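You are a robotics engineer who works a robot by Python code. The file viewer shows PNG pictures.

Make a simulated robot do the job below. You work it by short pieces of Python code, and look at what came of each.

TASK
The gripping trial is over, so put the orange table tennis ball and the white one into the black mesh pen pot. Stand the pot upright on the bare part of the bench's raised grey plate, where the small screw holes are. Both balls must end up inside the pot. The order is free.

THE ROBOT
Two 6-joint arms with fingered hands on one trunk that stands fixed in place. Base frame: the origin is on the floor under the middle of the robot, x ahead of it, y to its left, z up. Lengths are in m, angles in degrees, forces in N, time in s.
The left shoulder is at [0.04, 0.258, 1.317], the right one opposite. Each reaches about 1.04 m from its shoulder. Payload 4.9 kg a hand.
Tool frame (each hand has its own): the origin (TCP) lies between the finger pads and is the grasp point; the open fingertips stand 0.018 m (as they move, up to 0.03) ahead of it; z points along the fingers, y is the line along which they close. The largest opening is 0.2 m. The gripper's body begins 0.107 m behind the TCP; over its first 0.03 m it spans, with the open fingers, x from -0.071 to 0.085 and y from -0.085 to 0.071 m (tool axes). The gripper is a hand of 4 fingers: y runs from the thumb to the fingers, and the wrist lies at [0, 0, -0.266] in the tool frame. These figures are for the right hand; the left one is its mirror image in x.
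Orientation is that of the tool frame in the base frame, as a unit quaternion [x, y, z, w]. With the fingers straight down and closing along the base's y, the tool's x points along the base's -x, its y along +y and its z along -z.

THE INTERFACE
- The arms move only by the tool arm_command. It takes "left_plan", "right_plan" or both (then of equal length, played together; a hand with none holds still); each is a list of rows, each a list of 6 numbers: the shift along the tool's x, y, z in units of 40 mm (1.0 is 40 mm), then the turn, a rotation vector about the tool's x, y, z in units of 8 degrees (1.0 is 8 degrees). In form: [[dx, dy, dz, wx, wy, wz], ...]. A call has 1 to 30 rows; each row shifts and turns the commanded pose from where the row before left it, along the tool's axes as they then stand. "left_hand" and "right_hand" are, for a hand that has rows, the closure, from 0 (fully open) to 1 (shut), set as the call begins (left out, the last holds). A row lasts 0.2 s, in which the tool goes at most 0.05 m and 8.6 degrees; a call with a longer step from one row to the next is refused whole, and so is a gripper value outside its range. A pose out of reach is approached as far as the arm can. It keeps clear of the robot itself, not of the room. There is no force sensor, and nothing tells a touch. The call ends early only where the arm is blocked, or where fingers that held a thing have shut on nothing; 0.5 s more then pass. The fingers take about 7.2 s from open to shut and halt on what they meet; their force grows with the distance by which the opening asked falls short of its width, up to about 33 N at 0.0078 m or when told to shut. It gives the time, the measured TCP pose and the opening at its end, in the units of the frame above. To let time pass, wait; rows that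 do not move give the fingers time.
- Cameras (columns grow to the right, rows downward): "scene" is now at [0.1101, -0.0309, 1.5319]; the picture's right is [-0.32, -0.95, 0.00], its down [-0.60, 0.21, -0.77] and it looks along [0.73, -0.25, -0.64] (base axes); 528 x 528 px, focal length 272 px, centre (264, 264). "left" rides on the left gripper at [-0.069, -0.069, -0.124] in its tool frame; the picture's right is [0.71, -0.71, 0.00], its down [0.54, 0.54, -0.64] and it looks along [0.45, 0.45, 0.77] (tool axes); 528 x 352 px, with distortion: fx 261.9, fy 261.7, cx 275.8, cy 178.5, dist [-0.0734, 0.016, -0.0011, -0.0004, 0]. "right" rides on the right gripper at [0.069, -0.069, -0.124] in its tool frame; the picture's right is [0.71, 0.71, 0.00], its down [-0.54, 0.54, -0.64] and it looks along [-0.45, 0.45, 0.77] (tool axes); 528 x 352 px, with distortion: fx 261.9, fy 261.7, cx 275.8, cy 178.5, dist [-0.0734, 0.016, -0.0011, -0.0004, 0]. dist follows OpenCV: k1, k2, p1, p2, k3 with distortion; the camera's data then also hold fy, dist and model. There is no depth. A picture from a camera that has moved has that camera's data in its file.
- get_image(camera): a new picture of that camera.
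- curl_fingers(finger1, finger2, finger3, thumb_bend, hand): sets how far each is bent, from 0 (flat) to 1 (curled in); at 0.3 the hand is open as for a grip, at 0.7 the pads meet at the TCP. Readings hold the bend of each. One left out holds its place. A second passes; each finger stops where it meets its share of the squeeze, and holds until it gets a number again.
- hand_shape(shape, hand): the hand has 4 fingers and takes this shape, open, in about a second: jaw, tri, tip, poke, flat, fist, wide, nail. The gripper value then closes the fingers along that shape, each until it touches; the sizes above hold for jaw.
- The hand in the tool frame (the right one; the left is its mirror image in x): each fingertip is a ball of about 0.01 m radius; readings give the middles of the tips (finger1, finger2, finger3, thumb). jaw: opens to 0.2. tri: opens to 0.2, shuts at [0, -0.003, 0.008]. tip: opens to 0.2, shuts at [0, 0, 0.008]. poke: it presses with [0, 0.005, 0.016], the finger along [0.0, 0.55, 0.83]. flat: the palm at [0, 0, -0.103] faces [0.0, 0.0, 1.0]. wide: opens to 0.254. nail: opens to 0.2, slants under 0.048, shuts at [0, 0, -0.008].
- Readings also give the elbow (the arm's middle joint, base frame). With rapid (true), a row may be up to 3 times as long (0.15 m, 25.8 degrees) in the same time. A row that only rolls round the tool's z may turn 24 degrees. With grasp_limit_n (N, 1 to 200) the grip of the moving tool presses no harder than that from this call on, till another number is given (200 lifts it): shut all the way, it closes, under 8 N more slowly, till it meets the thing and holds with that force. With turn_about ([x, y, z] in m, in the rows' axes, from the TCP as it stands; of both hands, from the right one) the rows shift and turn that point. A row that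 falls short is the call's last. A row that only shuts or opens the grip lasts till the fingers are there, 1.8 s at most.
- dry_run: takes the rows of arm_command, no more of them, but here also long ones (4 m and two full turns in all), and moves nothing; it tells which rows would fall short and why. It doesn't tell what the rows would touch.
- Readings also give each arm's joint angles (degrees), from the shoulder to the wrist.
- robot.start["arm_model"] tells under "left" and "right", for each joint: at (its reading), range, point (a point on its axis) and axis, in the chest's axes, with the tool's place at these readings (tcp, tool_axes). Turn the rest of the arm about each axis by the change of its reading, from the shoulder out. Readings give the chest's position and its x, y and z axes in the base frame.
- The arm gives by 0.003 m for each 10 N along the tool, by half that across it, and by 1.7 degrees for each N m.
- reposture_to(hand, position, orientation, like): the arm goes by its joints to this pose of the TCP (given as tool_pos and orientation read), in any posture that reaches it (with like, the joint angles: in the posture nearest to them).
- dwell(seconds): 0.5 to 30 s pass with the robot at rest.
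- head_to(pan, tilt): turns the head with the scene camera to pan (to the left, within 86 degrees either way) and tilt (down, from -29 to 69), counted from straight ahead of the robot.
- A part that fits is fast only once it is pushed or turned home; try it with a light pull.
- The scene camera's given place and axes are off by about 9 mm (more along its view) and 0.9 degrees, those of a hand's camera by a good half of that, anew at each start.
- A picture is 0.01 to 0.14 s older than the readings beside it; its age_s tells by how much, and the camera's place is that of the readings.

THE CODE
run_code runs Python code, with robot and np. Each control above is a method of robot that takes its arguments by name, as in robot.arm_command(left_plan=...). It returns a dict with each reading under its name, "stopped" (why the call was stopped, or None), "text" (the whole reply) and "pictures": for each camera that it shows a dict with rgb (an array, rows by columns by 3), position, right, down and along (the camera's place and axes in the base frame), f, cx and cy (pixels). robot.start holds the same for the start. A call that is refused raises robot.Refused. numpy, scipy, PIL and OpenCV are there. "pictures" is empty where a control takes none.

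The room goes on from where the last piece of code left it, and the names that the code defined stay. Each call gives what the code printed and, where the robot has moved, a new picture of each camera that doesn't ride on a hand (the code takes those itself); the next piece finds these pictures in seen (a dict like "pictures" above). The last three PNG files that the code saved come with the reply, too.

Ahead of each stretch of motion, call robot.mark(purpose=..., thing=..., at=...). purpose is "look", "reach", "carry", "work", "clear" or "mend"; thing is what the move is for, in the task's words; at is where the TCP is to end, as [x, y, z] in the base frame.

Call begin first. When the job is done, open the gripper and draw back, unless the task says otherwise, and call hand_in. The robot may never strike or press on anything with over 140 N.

Request:
begin()

```text
The code runs in /workdir/runs/start0.
clock: 0.0
left_tool_pos: [0.4455, 0.4065, 1.2001]
left_orientation: [0.0, 1.0, 0.001, -0.001]
left_width: 0.1998
left_shape: jaw
left_bend: [0.3, 0.3, 0.3, 0.3]
left_fingertips: [[-0.1098, 0.0002, 0.008], [0.0002, 0.1099, 0.0079], [0.1093, 0.0007, 0.0084], [-0.0004, -0.1096, 0.0077]]
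left_joint angles: [-1.4, 137.2, 0.0, 117.7, -70.0, 81.3, -93.4]
left_elbow: [0.0806, 0.5096, 1.5908]
right_tool_pos: [0.4061, -0.4617, 1.2107]
right_orientation: [0.235, 0.972, 0.001, 0.001]
right_width: 0.2
right_shape: jaw
right_bend: [0.3, 0.3, 0.3, 0.3]
right_fingertips: [[0.1092, -0.0003, 0.0079], [0.0, 0.1094, 0.0079], [-0.1095, -0.0004, 0.009], [-0.0002, -0.1097, 0.0081]]
right_joint angles: [17.2, 102.1, 0.0, 119.1, -113.8, 123.2, 103.3]
right_elbow: [0.0487, -0.6242, 1.4025]
chest position: [-0.0004, -0.0007, 1.3167]
chest axes: [[1.0, 0.0, 0.0], [0.0, 1.0, 0.0], [0.0, 0.0, 1.0]]
head pan, tilt: [-18.9, 39.5]
at 0 s; pictures: scene
```

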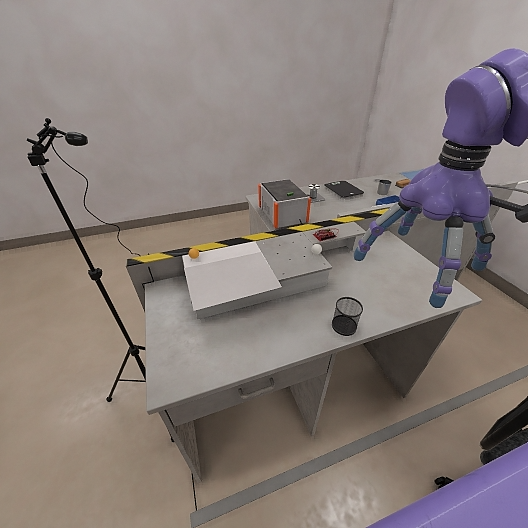

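```python
from PIL import Image
import json
print({k:v for k,v in robot.start.items() if k not in('pictures','text')})
def save(p,name,box=None,s=1):
    im=Image.fromarray(p['rgb'] if isinstance(p,dict) else p)
    if box: im=im.crop(box)
    im=im.resize((int(im.width*s),int(im.height*s)),Image.LANCZOS); im.save(name)
S0=robot.start['pictures']['scene']
print({k:v for k,v in S0.items() if k!='rgb'})
save(S0,'a.png',(160,190,400,360),5)
L0=robot.get_image(camera='left')['pictures']['left']
R0=robot.get_image(camera='right')['pictures']['right']
print({k:v for k,v in L0.items() if k!='rgb'});print({k:v for k,v in R0.items() if k!='rgb'})
save(L0,'b.png',s=2);save(R0,'c.png',s=2)
```

```text
{'stopped': None, 'clock': 0.0, 'left_tool_pos': [0.4455, 0.4065, 1.2001], 'left_orientation': [0.0, 1.0, 0.001, -0.001], 'left_width': 0.1998, 'left_shape': 'jaw', 'left_bend': [0.3, 0.3, 0.3, 0.3], 'left_fingertips': [[-0.1098, 0.0002, 0.008], [0.0002, 0.1099, 0.0079], [0.1093, 0.0007, 0.0084], [-0.0004, -0.1096, 0.0077]], 'left_joint angles': [-1.4, 137.2, 0.0, 117.7, -70.0, 81.3, -93.4], 'left_elbow': [0.0806, 0.5096, 1.5908], 'right_tool_pos': [0.4061, -0.4617, 1.2107], 'right_orientation': [0.235, 0.972, 0.001, 0.001], 'right_width': 0.2, 'right_shape': 'jaw', 'right_bend': [0.3, 0.3, 0.3, 0.3], 'right_fingertips': [[0.1092, -0.0003, 0.0079], [0.0, 0.1094, 0.0079], [-0.1095, -0.0004, 0.009], [-0.0002, -0.1097, 0.0081]], 'right_joint angles': [17.2, 102.1, 0.0, 119.1, -113.8, 123.2, 103.3], 'right_elbow': [0.0487, -0.6242, 1.4025], 'chest position': [-0.0004, -0.0007, 1.3167], 'chest axes': [[1.0, 0.0, 0.0], [0.0, 1.0, 0.0], [0.0, 0.0, 1.0]], 'head pan, tilt': [-18.9, 39.5], 'arm_model': {'left': {'at': [-1.41, 137.22, 0.0, 117.71, -70.04, 81.35, -93.44], 'range': [[-66.0, 170.0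], [-23.0, 147.0], [0.0, 0.0], [2.0, 144.0], [-164.0, 164.0], [-164.0, 164.0], [-172.0, 172.0]], 'point': [[0.04, 0.1816, 0.0], [0.04, 0.2581, 0.0], [0.042, 0.3341, 0.0822], [0.0795, 0.5115, 0.273], [0.2068, 0.491, 0.2477], [0.444, 0.4056, 0.1495], [0.444, 0.4056, 0.0945]], 'axis': [[0.0, -1.0, 0.0], [0.9997, 0.0, -0.0246], [0.0, 0.0, 0.0], [-0.0167, 0.734, -0.6789], [-0.8766, 0.3158, 0.363], [-0.052, 0.8643, 0.5002], [0.0, -0.0001, 1.0]], 'slides': [False, False, False, False, False, False, False], 'tcp': [0.444, 0.4056, -0.1162], 'tool_axes': [[-1.0, 0.0, 0.0], [0.0, 1.0, 0.0001], [0.0, 0.0001, -1.0]]}, 'right': {'at': [17.25, 102.09, 0.0, 119.15, -113.85, 123.17, 103.29], 'range': [[-66.0, 170.0], [-23.0, 147.0], [0.0, 0.0], [2.0, 144.0], [-164.0, 164.0], [-164.0, 164.0], [-172.0, 172.0]], 'point': [[0.04, -0.1817, 0.0], [0.04, -0.2581, 0.0], [0.0331, -0.3676, 0.0224], [0.0481, -0.623, 0.0843], [0.1716, -0.5904, 0.1153], [0.4055, -0.4615, 0.159], [0.4055, -0.4614, 0.104]], 'axis': [[0.0, -1.0, 0.0], [-0.955, 0.0, -0.2965], [0.0, 0.0, 0.0], [-0.2899, 0.2094, 0.9339], [0.8643, 0.4763, 0.1615], [0.2083, 0.8413, -0.4989], [0.0009, 0.0013, -1.0]], 'slides': [False, False, False, False, False, False, False], 'tcp': [0.4057, -0.4611, -0.1067], 'tool_axes': [[-0.8896, 0.4568, -0.0002], [0.4568, 0.8896, 0.0016], [0.0009, 0.0013, -1.0]]}}}
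{'position': array([ 0.1101, -0.0309,  1.5319]), 'right': array([-0.3247, -0.9458,  0.    ]), 'down': array([-0.6021,  0.2067, -0.7712]), 'along': array([ 0.7294, -0.2504, -0.6366]), 'f': 272.5, 'cx': 264.0, 'cy': 264.0, 'age_s': 0.096}
{'position': array([0.5128, 0.3372, 1.323 ]), 'right': array([-7.071e-01, -7.071e-01, -1.000e-04]), 'down': array([-0.5415,  0.5415,  0.6431]), 'along': array([-0.4547,  0.4548, -0.7658]), 'f': 261.9, 'cx': 275.8, 'cy': 178.5, 'fy': 261.7, 'dist': array([-0.0734,  0.016 , -0.0011, -0.0004,  0.    ]), 'model': 'radial', 'age_s': 0.088}
{'position': array([ 0.3116, -0.4903,  1.3325]), 'right': array([-3.067e-01,  9.518e-01,  6.000e-04]), 'down': array([0.7275, 0.234 , 0.6449]), 'along': array([ 0.6137,  0.1981, -0.7642]), 'f': 261.9, 'cx': 275.8, 'cy': 178.5, 'fy': 261.7, 'dist': array([-0.0734,  0.016 , -0.0011, -0.0004,  0.    ]), 'model': 'radial', 'age_s': 0.077}
at 0 s; pictures: a.png, b.png, c.png
```

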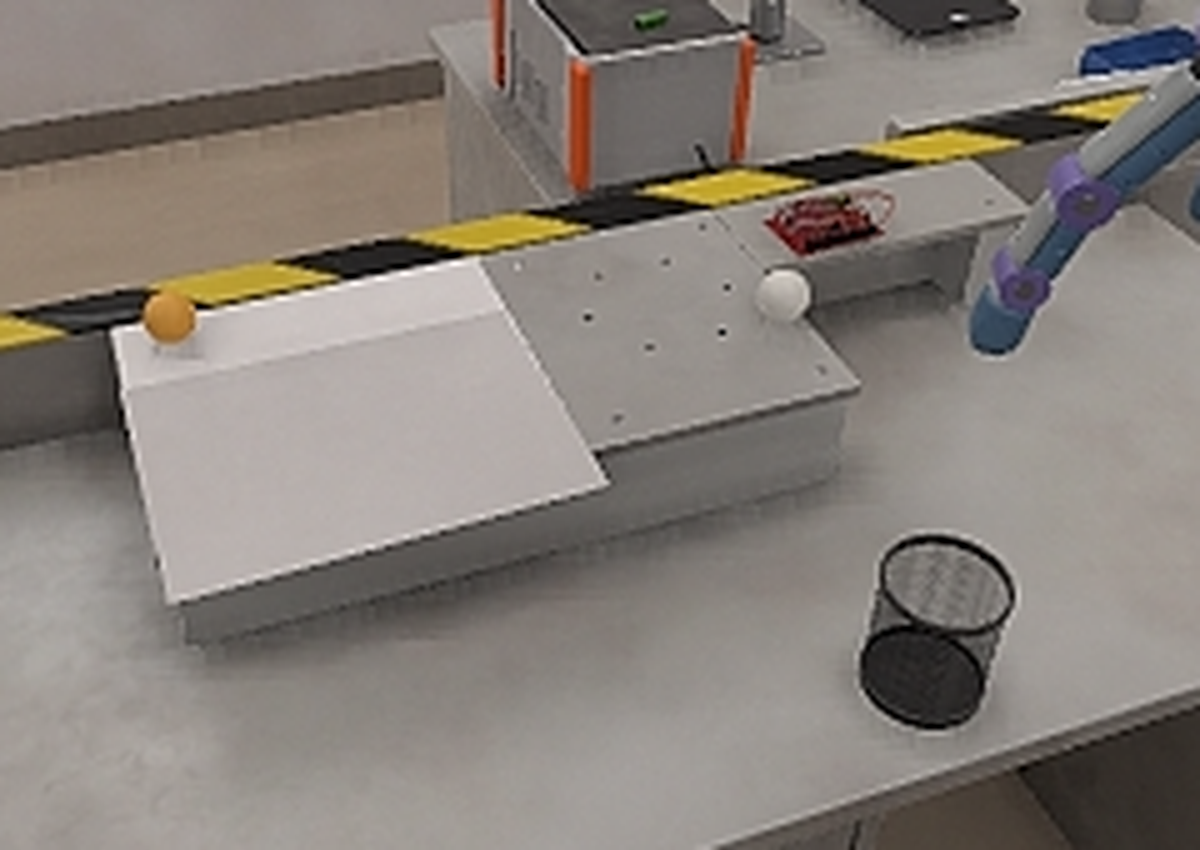

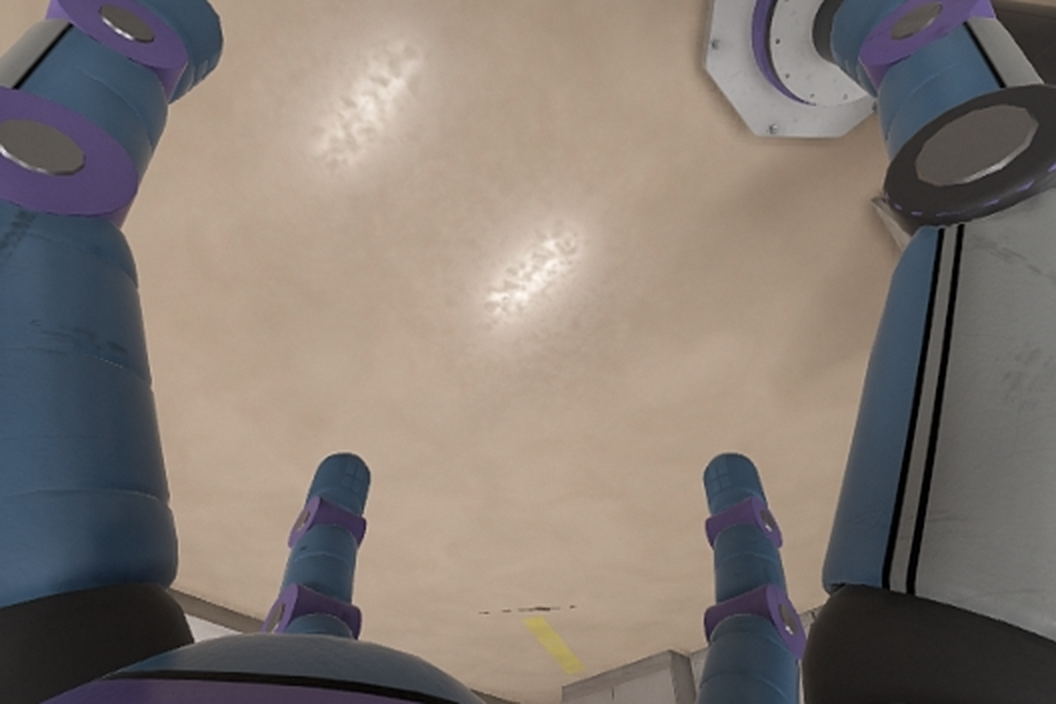

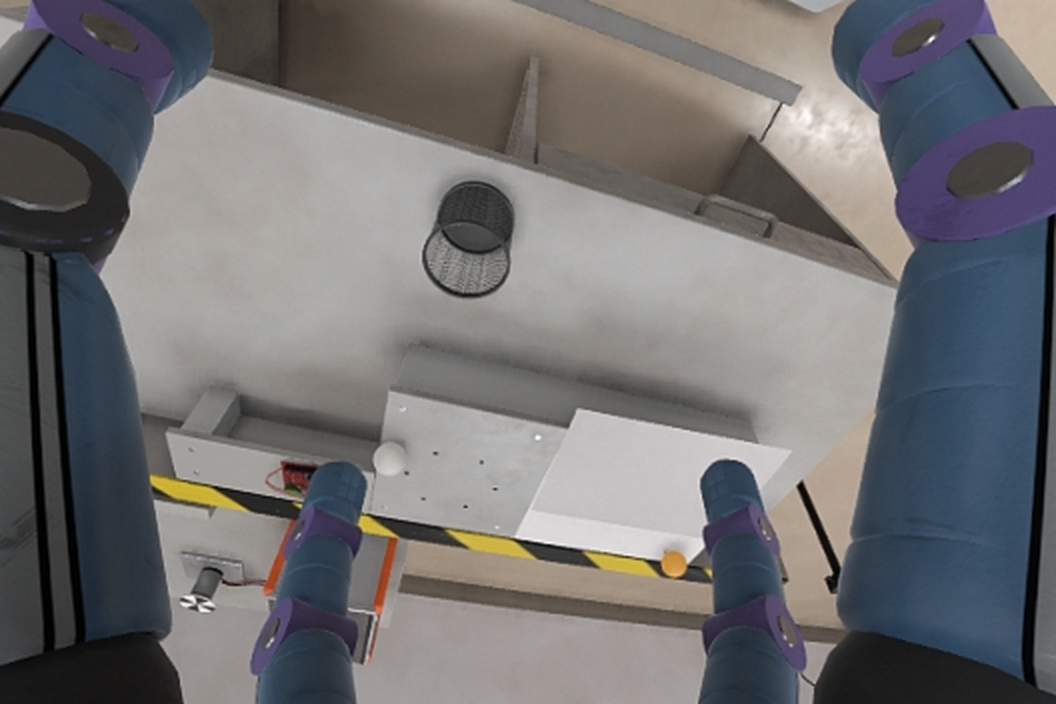

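```python
import cv2
from scipy.spatial.transform import Rotation as Rot
def ray(p,u,v):
    if 'dist' in p:
        K=np.array([[p['f'],0,p['cx']],[0,p['fy'],p['cy']],[0,0,1]])
        x,y=cv2.undistortPoints(np.array([[[u,v]]],float),K,np.array(p['dist']))[0,0]
    else: x,y=(u-p['cx'])/p['f'],(v-p['cy'])/p['f']
    d=p['along']+x*p['right']+y*p['down']; return np.array(p['position']),d/np.linalg.norm(d)
def proj(p,X):
    X=np.atleast_2d(X)-p['position']
    c=np.c_[X@p['right'],X@p['down'],X@p['along']]
    K=np.array([[p['f'],0,p['cx']],[0,p.get('fy',p['f']),p['cy']],[0,0,1]])
    return cv2.projectPoints(c,np.zeros(3),np.zeros(3),K,np.array(p.get('dist',np.zeros(5))))[0].reshape(-1,2)
def tri(*rs):
    A=0;b=0
    for o,d in rs:
        M=np.eye(3)-np.outer(d,d);A=A+M;b=b+M@o
    X=np.linalg.solve(A,b)
    return X,[float(np.linalg.norm(np.cross(X-o,d))) for o,d in rs]
def onz(p,u,v,z):
    o,d=ray(p,u,v);return o+d*(z-o[2])/d[2]
def grid(p,name,box,s,step=10):
    from PIL import ImageDraw
    im=Image.fromarray(p['rgb']).crop(box); im=im.resize((im.width*s,im.height*s),Image.BICUBIC)
    d=ImageDraw.Draw(im)
    for u in range((box[0]//step+1)*step,box[2],step):
        x=(u-box[0]+.5)*s; d.line([(x,0),(x,8)],fill='red'); d.text((x+2,8),str(u),fill='red')
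        for v in range((box[1]//step+1)*step,box[3],step):
            y=(v-box[1]+.5)*s; d.ellipse([x-1,y-1,x+1,y+1],fill='cyan')
    for v in range((box[1]//step+1)*step,box[3],step):
        y=(v-box[1]+.5)*s; d.line([(0,y),(8,y)],fill='red'); d.text((10,y-5),str(v),fill='red')
    im.save(name)
grid(S0,'a.png',(250,220,380,345),8)
grid(R0,'b.png',(170,80,300,280),6)
grid(S0,'c.png',(170,230,230,280),14)
```

```text
at 0 s; pictures: a.png, b.png, c.png
```

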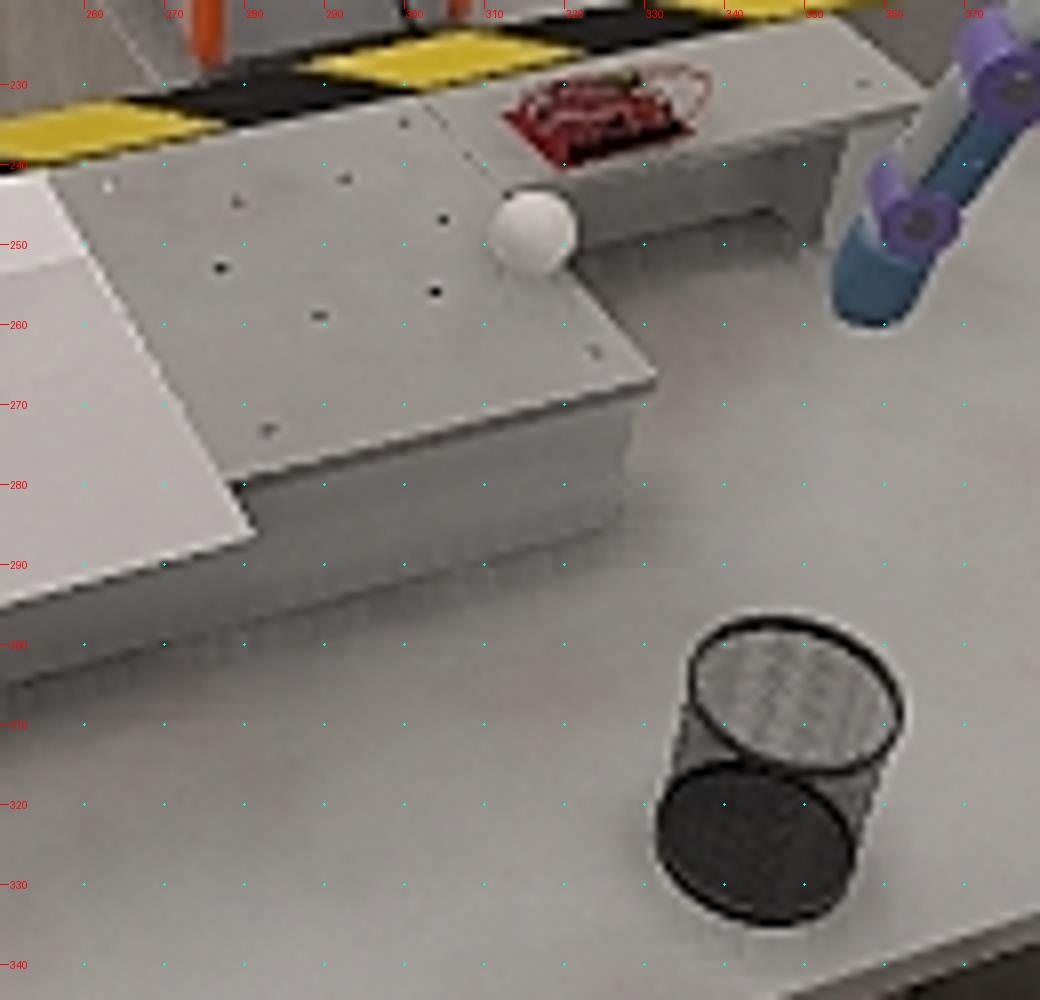

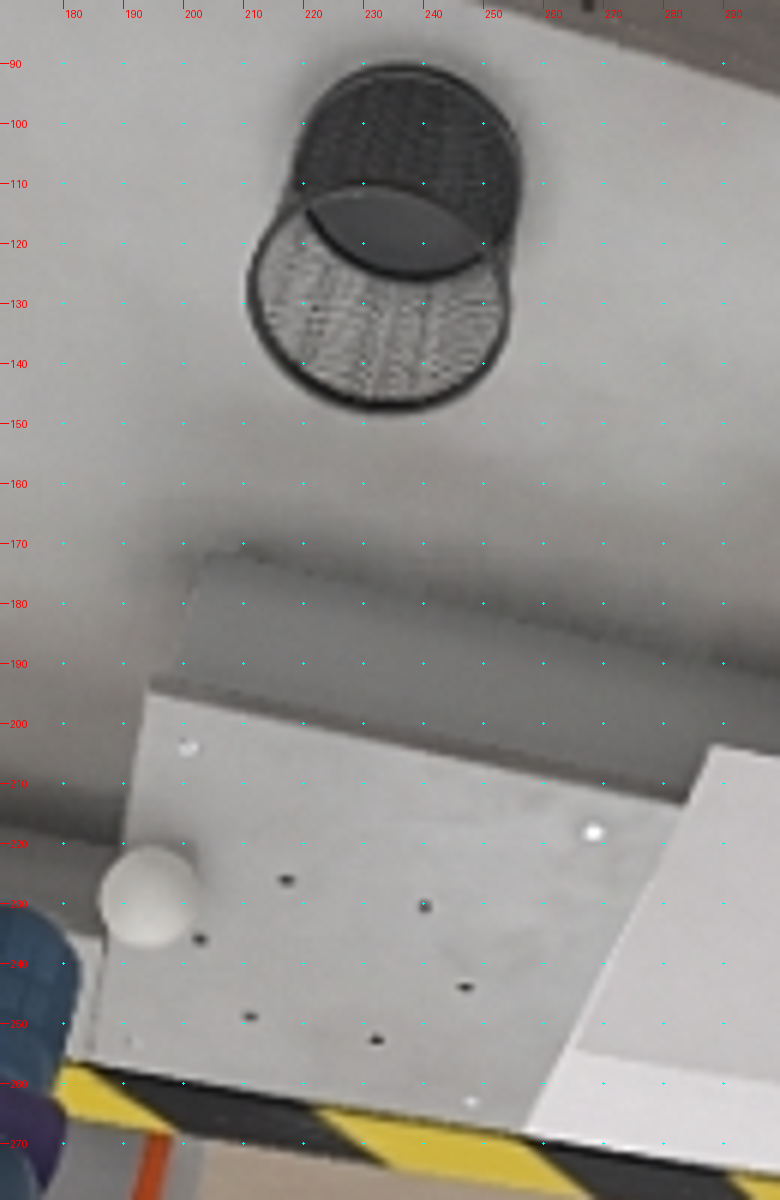

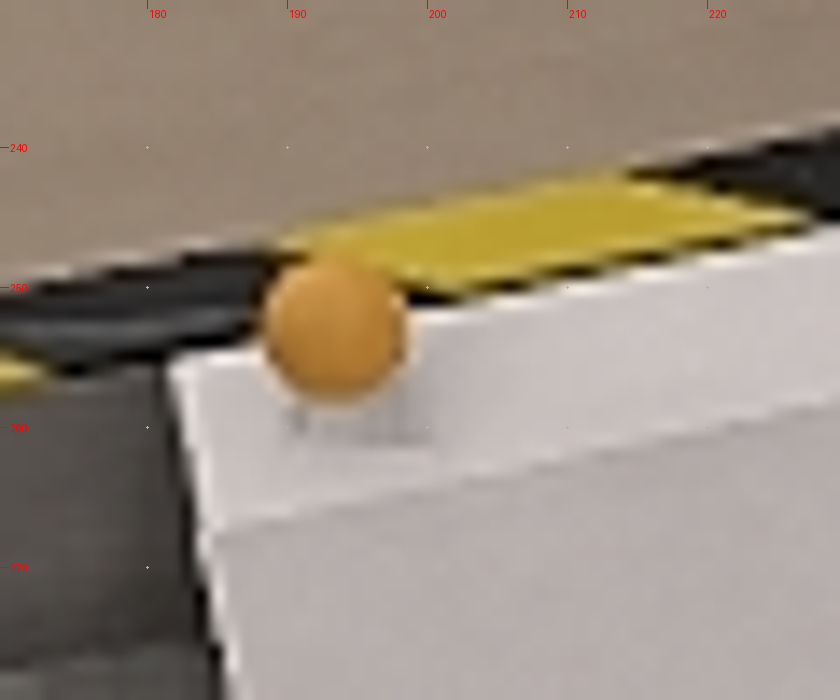

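```python
grid(R0,'c.png',(280,190,410,300),8)
pairs={'white':((316.2,248.5),(194.5,229)),
'orange':((193.4,253),(336.5,281.2)),
'h1':((303.8,256),(217.2,226.2)),'h2':((289.4,259),(240.2,230.5)),'h3':((277,253),(247,244)),'h4':((279.2,244.9),(232.2,252.8)),'h5':((292.7,241.9),(211.2,248.9)),'h6':((304.9,246.9),(202.8,236)),
's1':((324,263.4),(200.8,204)),'s2':((283,273.1),(268.3,218.2)),'s3':((263,243),(248,263)),'corner':((331.6,266.3),(194,195)),
'paperc':((281.4,286.3),(288,203.5)),
'rim':((348.9,306.6),(232.6,129)),'bot':((344,325),(237.4,108.3))}
for k,(a,b) in pairs.items():
    X,e=tri(ray(S0,*a),ray(R0,*b));print(k,X.round(4),np.round(e,4))
```

```text
white [ 0.8989 -0.5269  0.879 ] [0.0106 0.0106]
orange [ 1.0172 -0.0472  0.8899] [0.0111 0.0111]
h1 [ 0.8928 -0.4698  0.8591] [0.0106 0.0106]
h2 [ 0.8909 -0.4053  0.8604] [0.0097 0.0097]
h3 [ 0.943  -0.3725  0.8623] [0.0105 0.0105]
h4 [ 0.9984 -0.4044  0.8614] [0.0131 0.0131]
h5 [ 1.0011 -0.4688  0.8602] [0.0126 0.0126]
h6 [ 0.9486 -0.5019  0.8596] [0.0111 0.0111]
s1 [ 0.8253 -0.5255  0.8552] [0.0087 0.0087]
s2 [ 0.8151 -0.3465  0.8636] [0.0085 0.0085]
s3 [ 1.0375 -0.3445  0.8607] [0.0144 0.0144]
corner [ 0.8021 -0.5466  0.8521] [0.0082 0.0082]
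paperc [ 0.7509 -0.3144  0.8616] [0.0066 0.0066]
rim [ 0.5942 -0.4928  0.8506] [0.003 0.003]
bot [ 0.5935 -0.4942  0.7541] [0.003 0.003]
at 0 s; pictures: c.png
```

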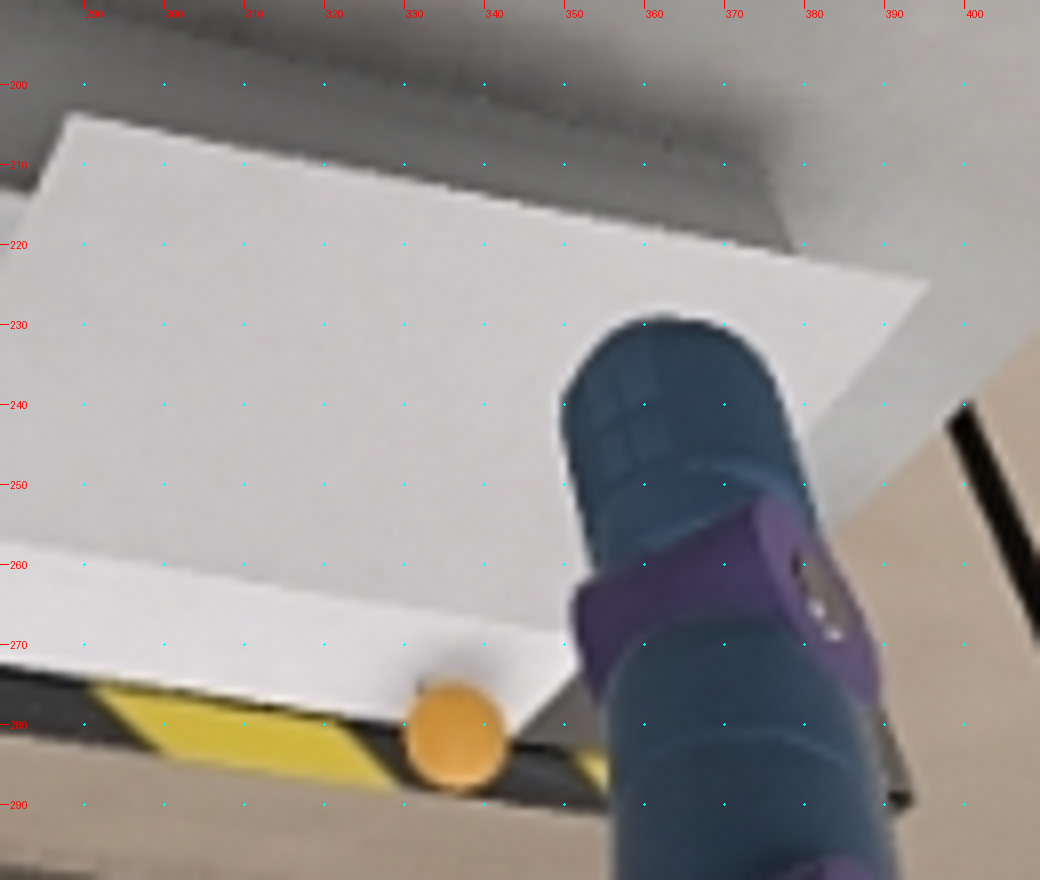

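```python
from PIL import ImageDraw
def over(p,name,box,s,pts=(),circ=(),lines=()):
    im=Image.fromarray(p['rgb']).crop(box); im=im.resize((im.width*s,im.height*s),Image.BICUBIC)
    d=ImageDraw.Draw(im)
    f=lambda uv:((uv[0]-box[0]+.5)*s,(uv[1]-box[1]+.5)*s)
    for X in pts:
        x,y=f(proj(p,X)[0]); d.ellipse([x-2,y-2,x+2,y+2],fill='red')
    for X,r in circ:
        v=np.array(X)-p['position']; v/=np.linalg.norm(v); a=np.cross(v,[0.3,0.2,1]);a/=np.linalg.norm(a);b=np.cross(v,a)
        t=np.linspace(0,2*np.pi,60); P=np.array(X)+r*(np.outer(np.cos(t),a)+np.outer(np.sin(t),b))
        d.line([f(q) for q in proj(p,P)],fill='lime')
    for P in lines:
        d.line([f(q) for q in proj(p,np.array(P))],fill='yellow')
    im.save(name)
st=robot.start
def pose(r,h): return np.array(r[h+'_tool_pos']),Rot.from_quat(r[h+'_orientation'])
def tips(r,h):
    p,R=pose(r,h); return p+R.apply(r[h+'_fingertips'])
T=tips(st,'right');print(T)
over(S0,'a.png',(340,170,528,320),6,T,[(t,0.01) for t in T])
over(R0,'b.png',(0,0,528,352),3,T,[(t,0.01) for t in T])
TL=tips(st,'left')
over(L0,'c.png',(0,0,528,352),3,TL,[(t,0.01) for t in TL])
```

```text
[[ 0.30884325 -0.41206862  1.20263835]
 [ 0.4560966  -0.36437167  1.20306412]
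 [ 0.50334463 -0.5120662   1.20186047]
 [ 0.35618289 -0.55936298  1.20233551]]
at 0 s; pictures: a.png, b.png, c.png
```

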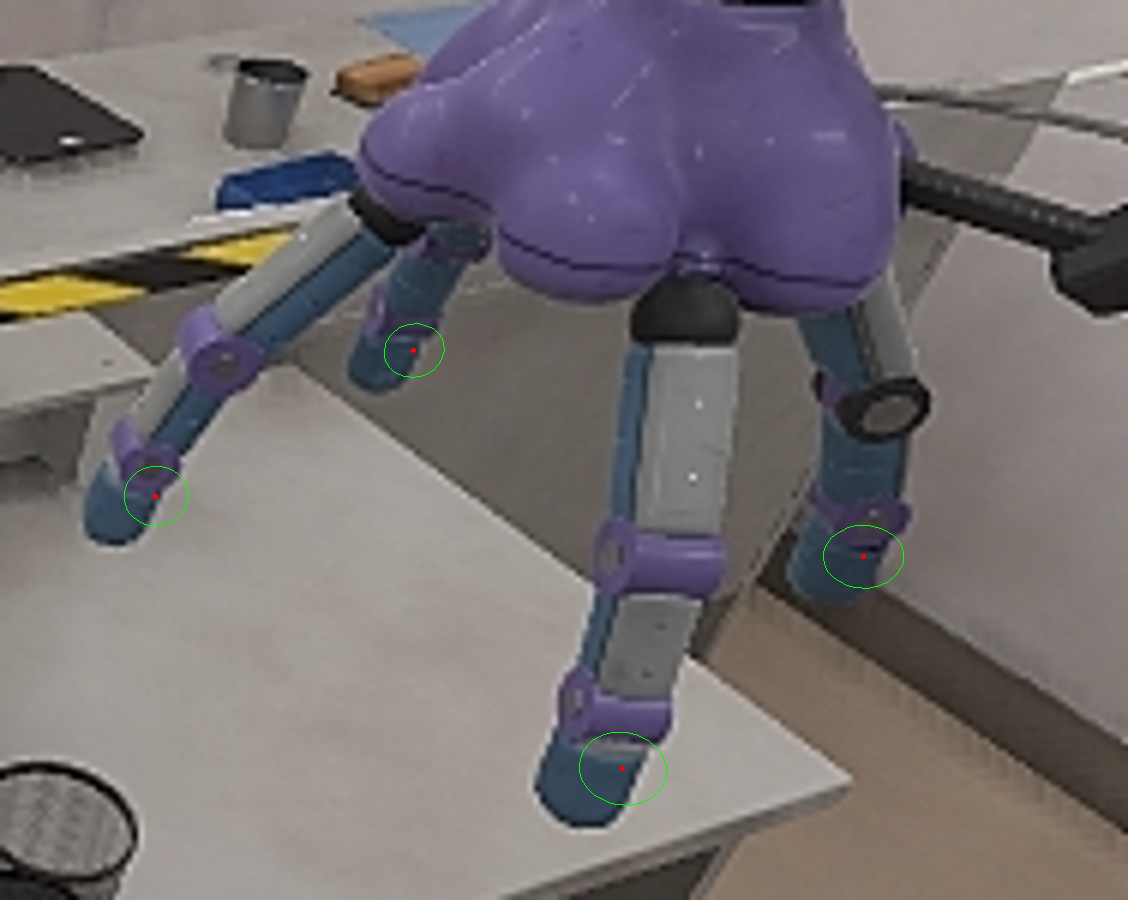

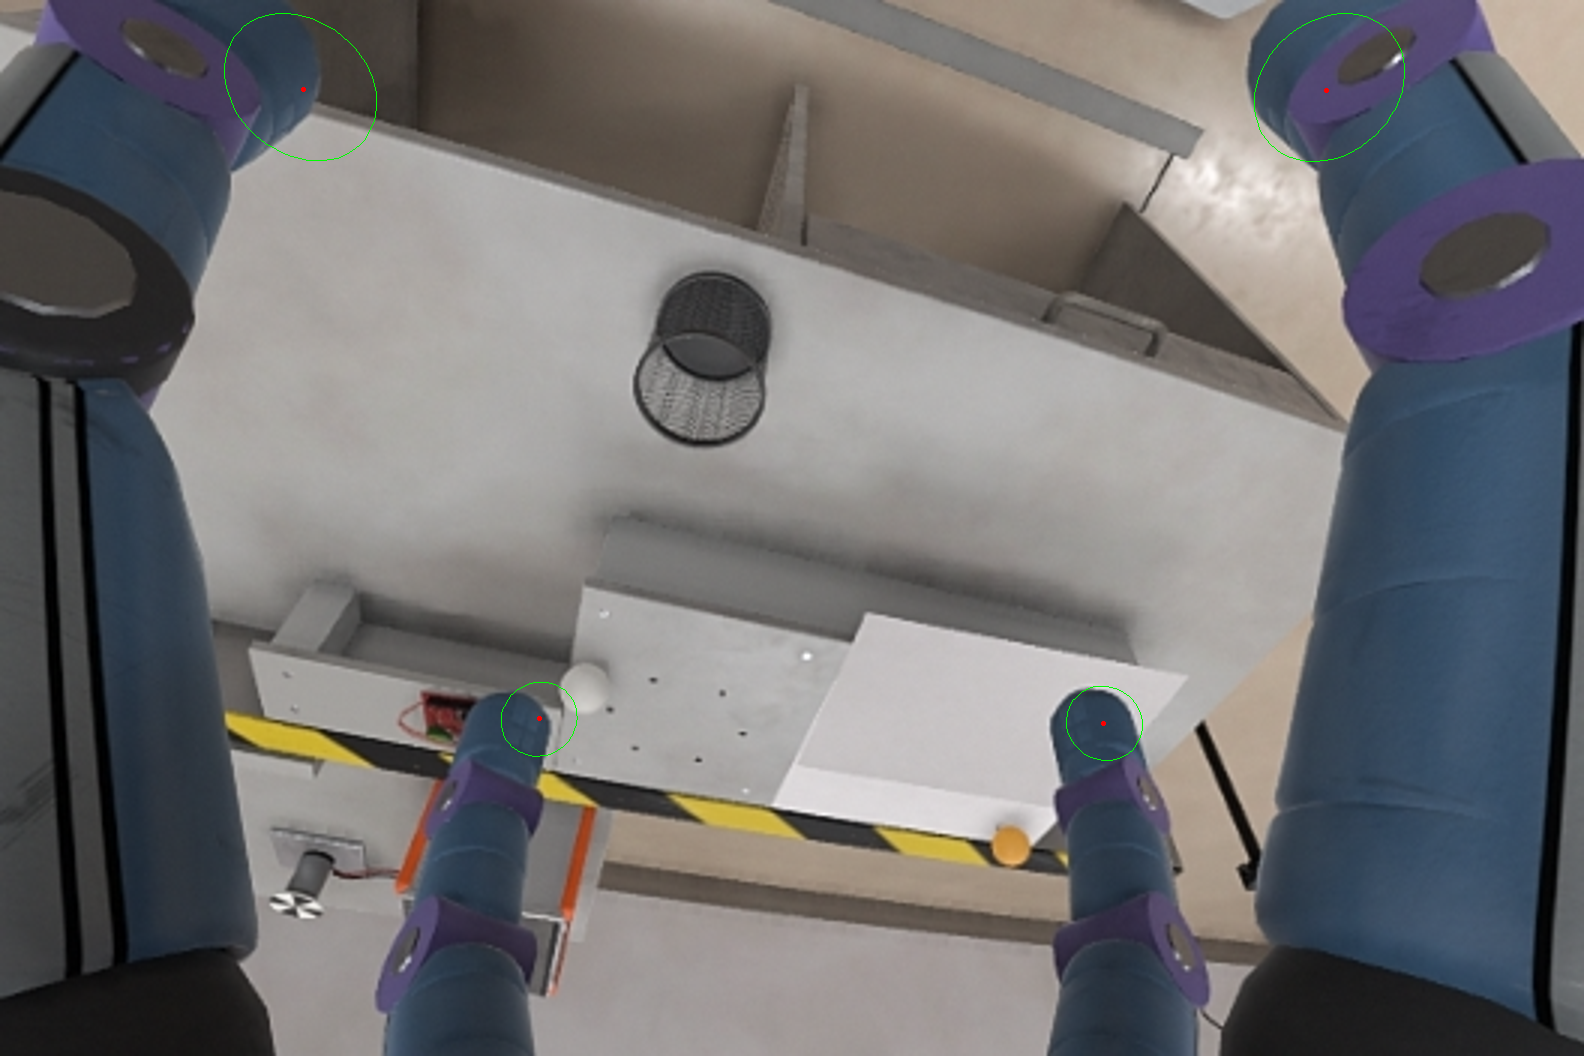

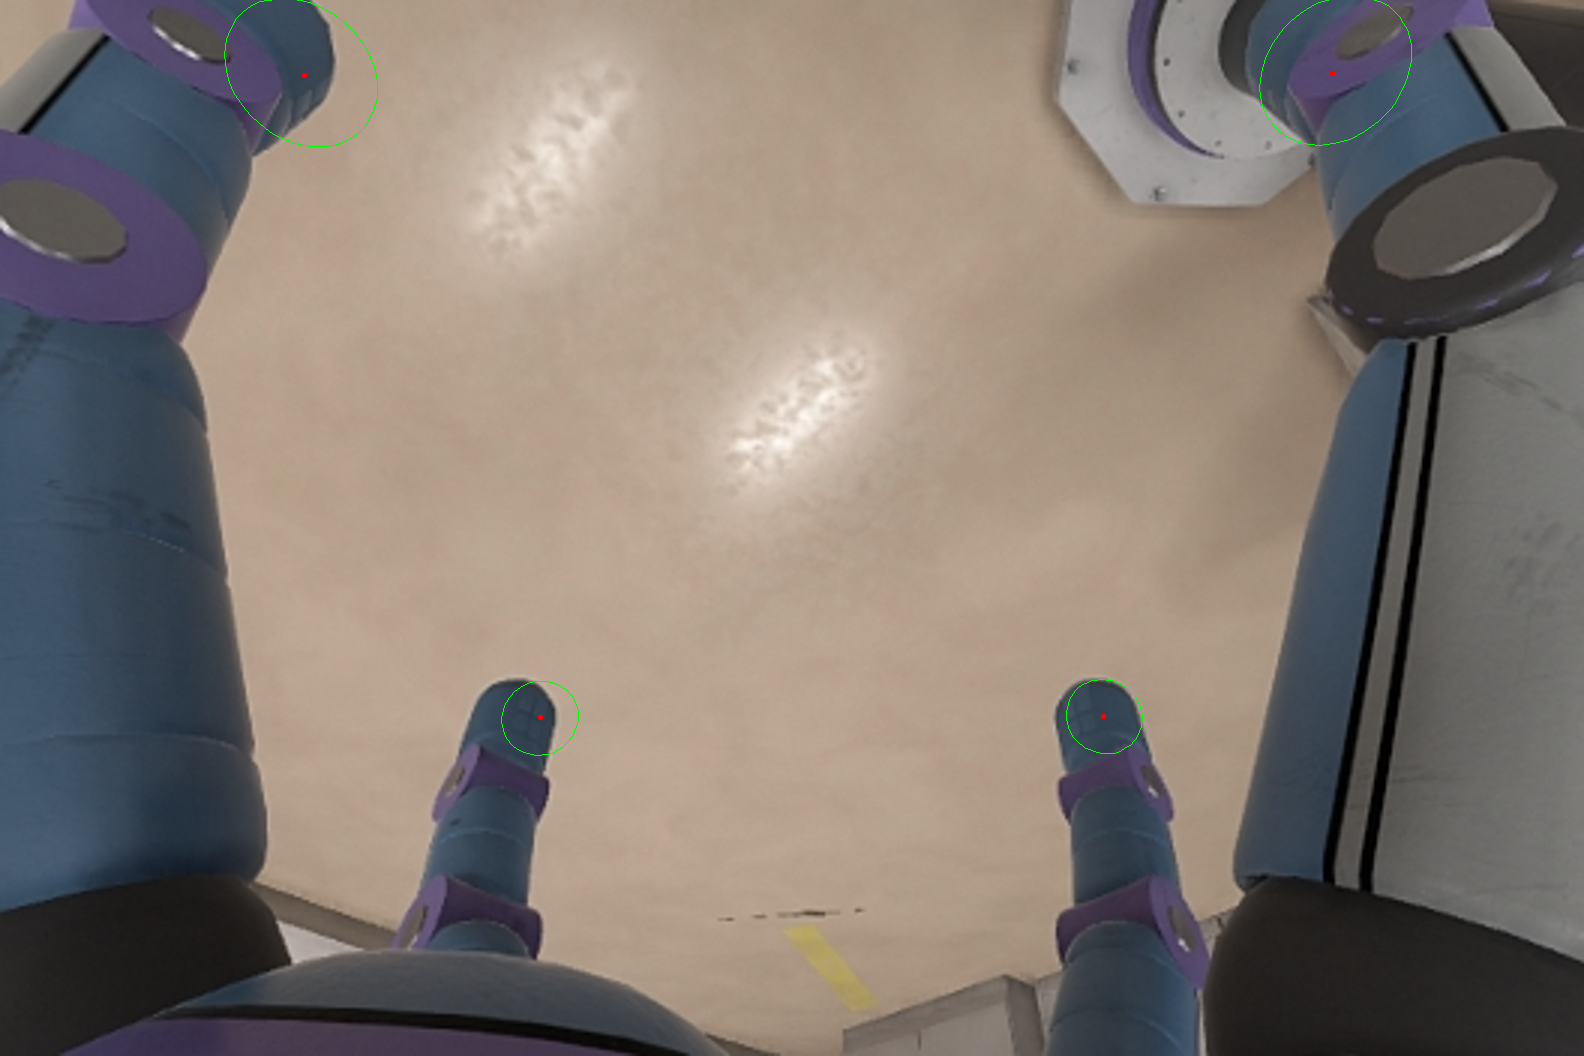

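```python
from scipy.optimize import least_squares
def corr(p,c):
    q=dict(p); M=np.c_[p['right'],p['down'],p['along']]
    U,_,Vt=np.linalg.svd(M);M=U@Vt
    q['position']=p['position']+M@c[:3]
    M2=M@Rot.from_rotvec(c[3:6]).as_matrix()
    q['right'],q['down'],q['along']=M2.T
    return q
grid(S0,'a.png',(120,240,300,430),6)
grid(R0,'b.png',(60,0,460,160),4)
grid(S0,'c.png',(300,200,500,420),5)
```

```text
at 0 s; pictures: a.png, b.png, c.png
```

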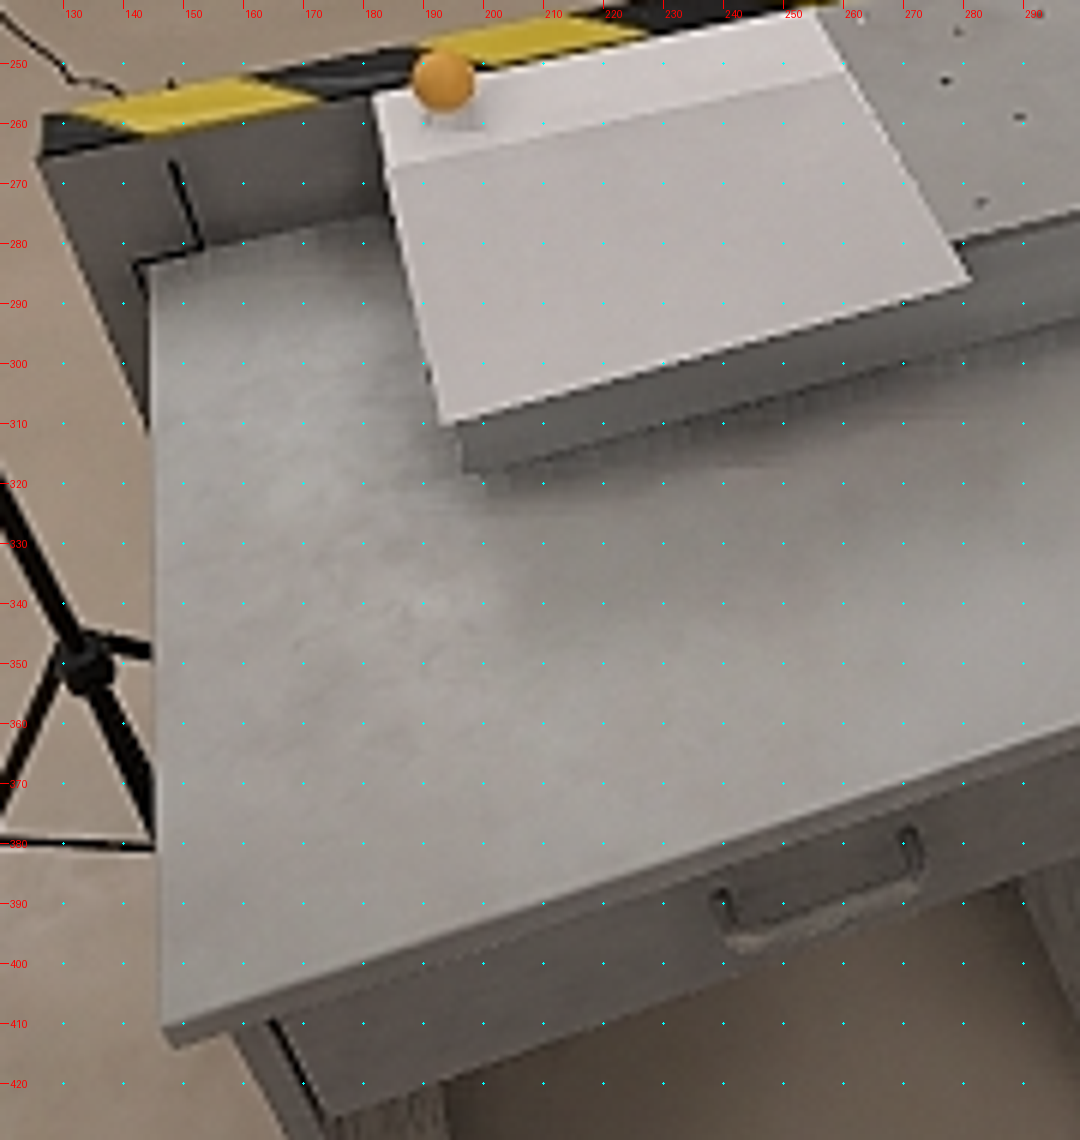

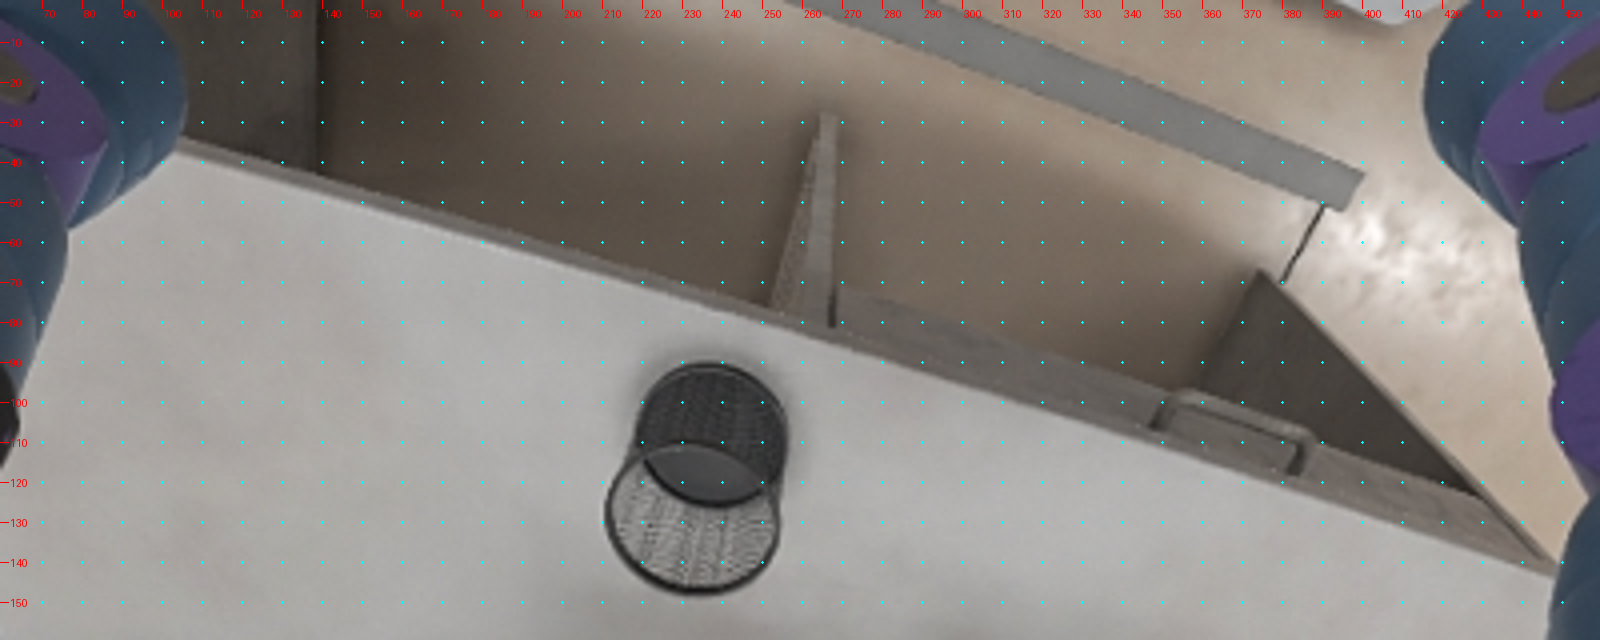

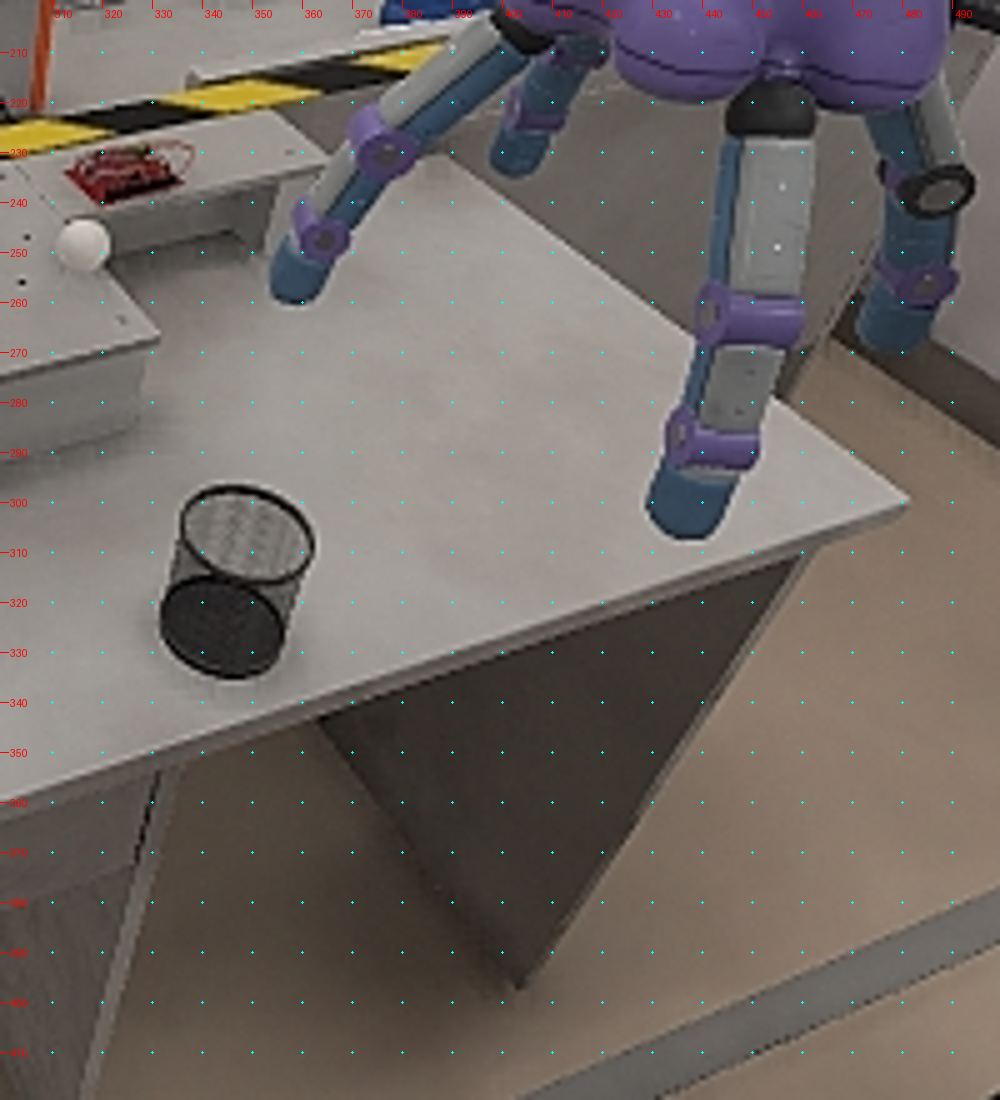

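```python
grid(S0,'a.png',(160,400,340,528),6)
grid(R0,'b.png',(60,180,220,340),6)
grid(S0,'c.png',(240,160,380,260),8)
```

```text
at 0 s; pictures: a.png, b.png, c.png
```

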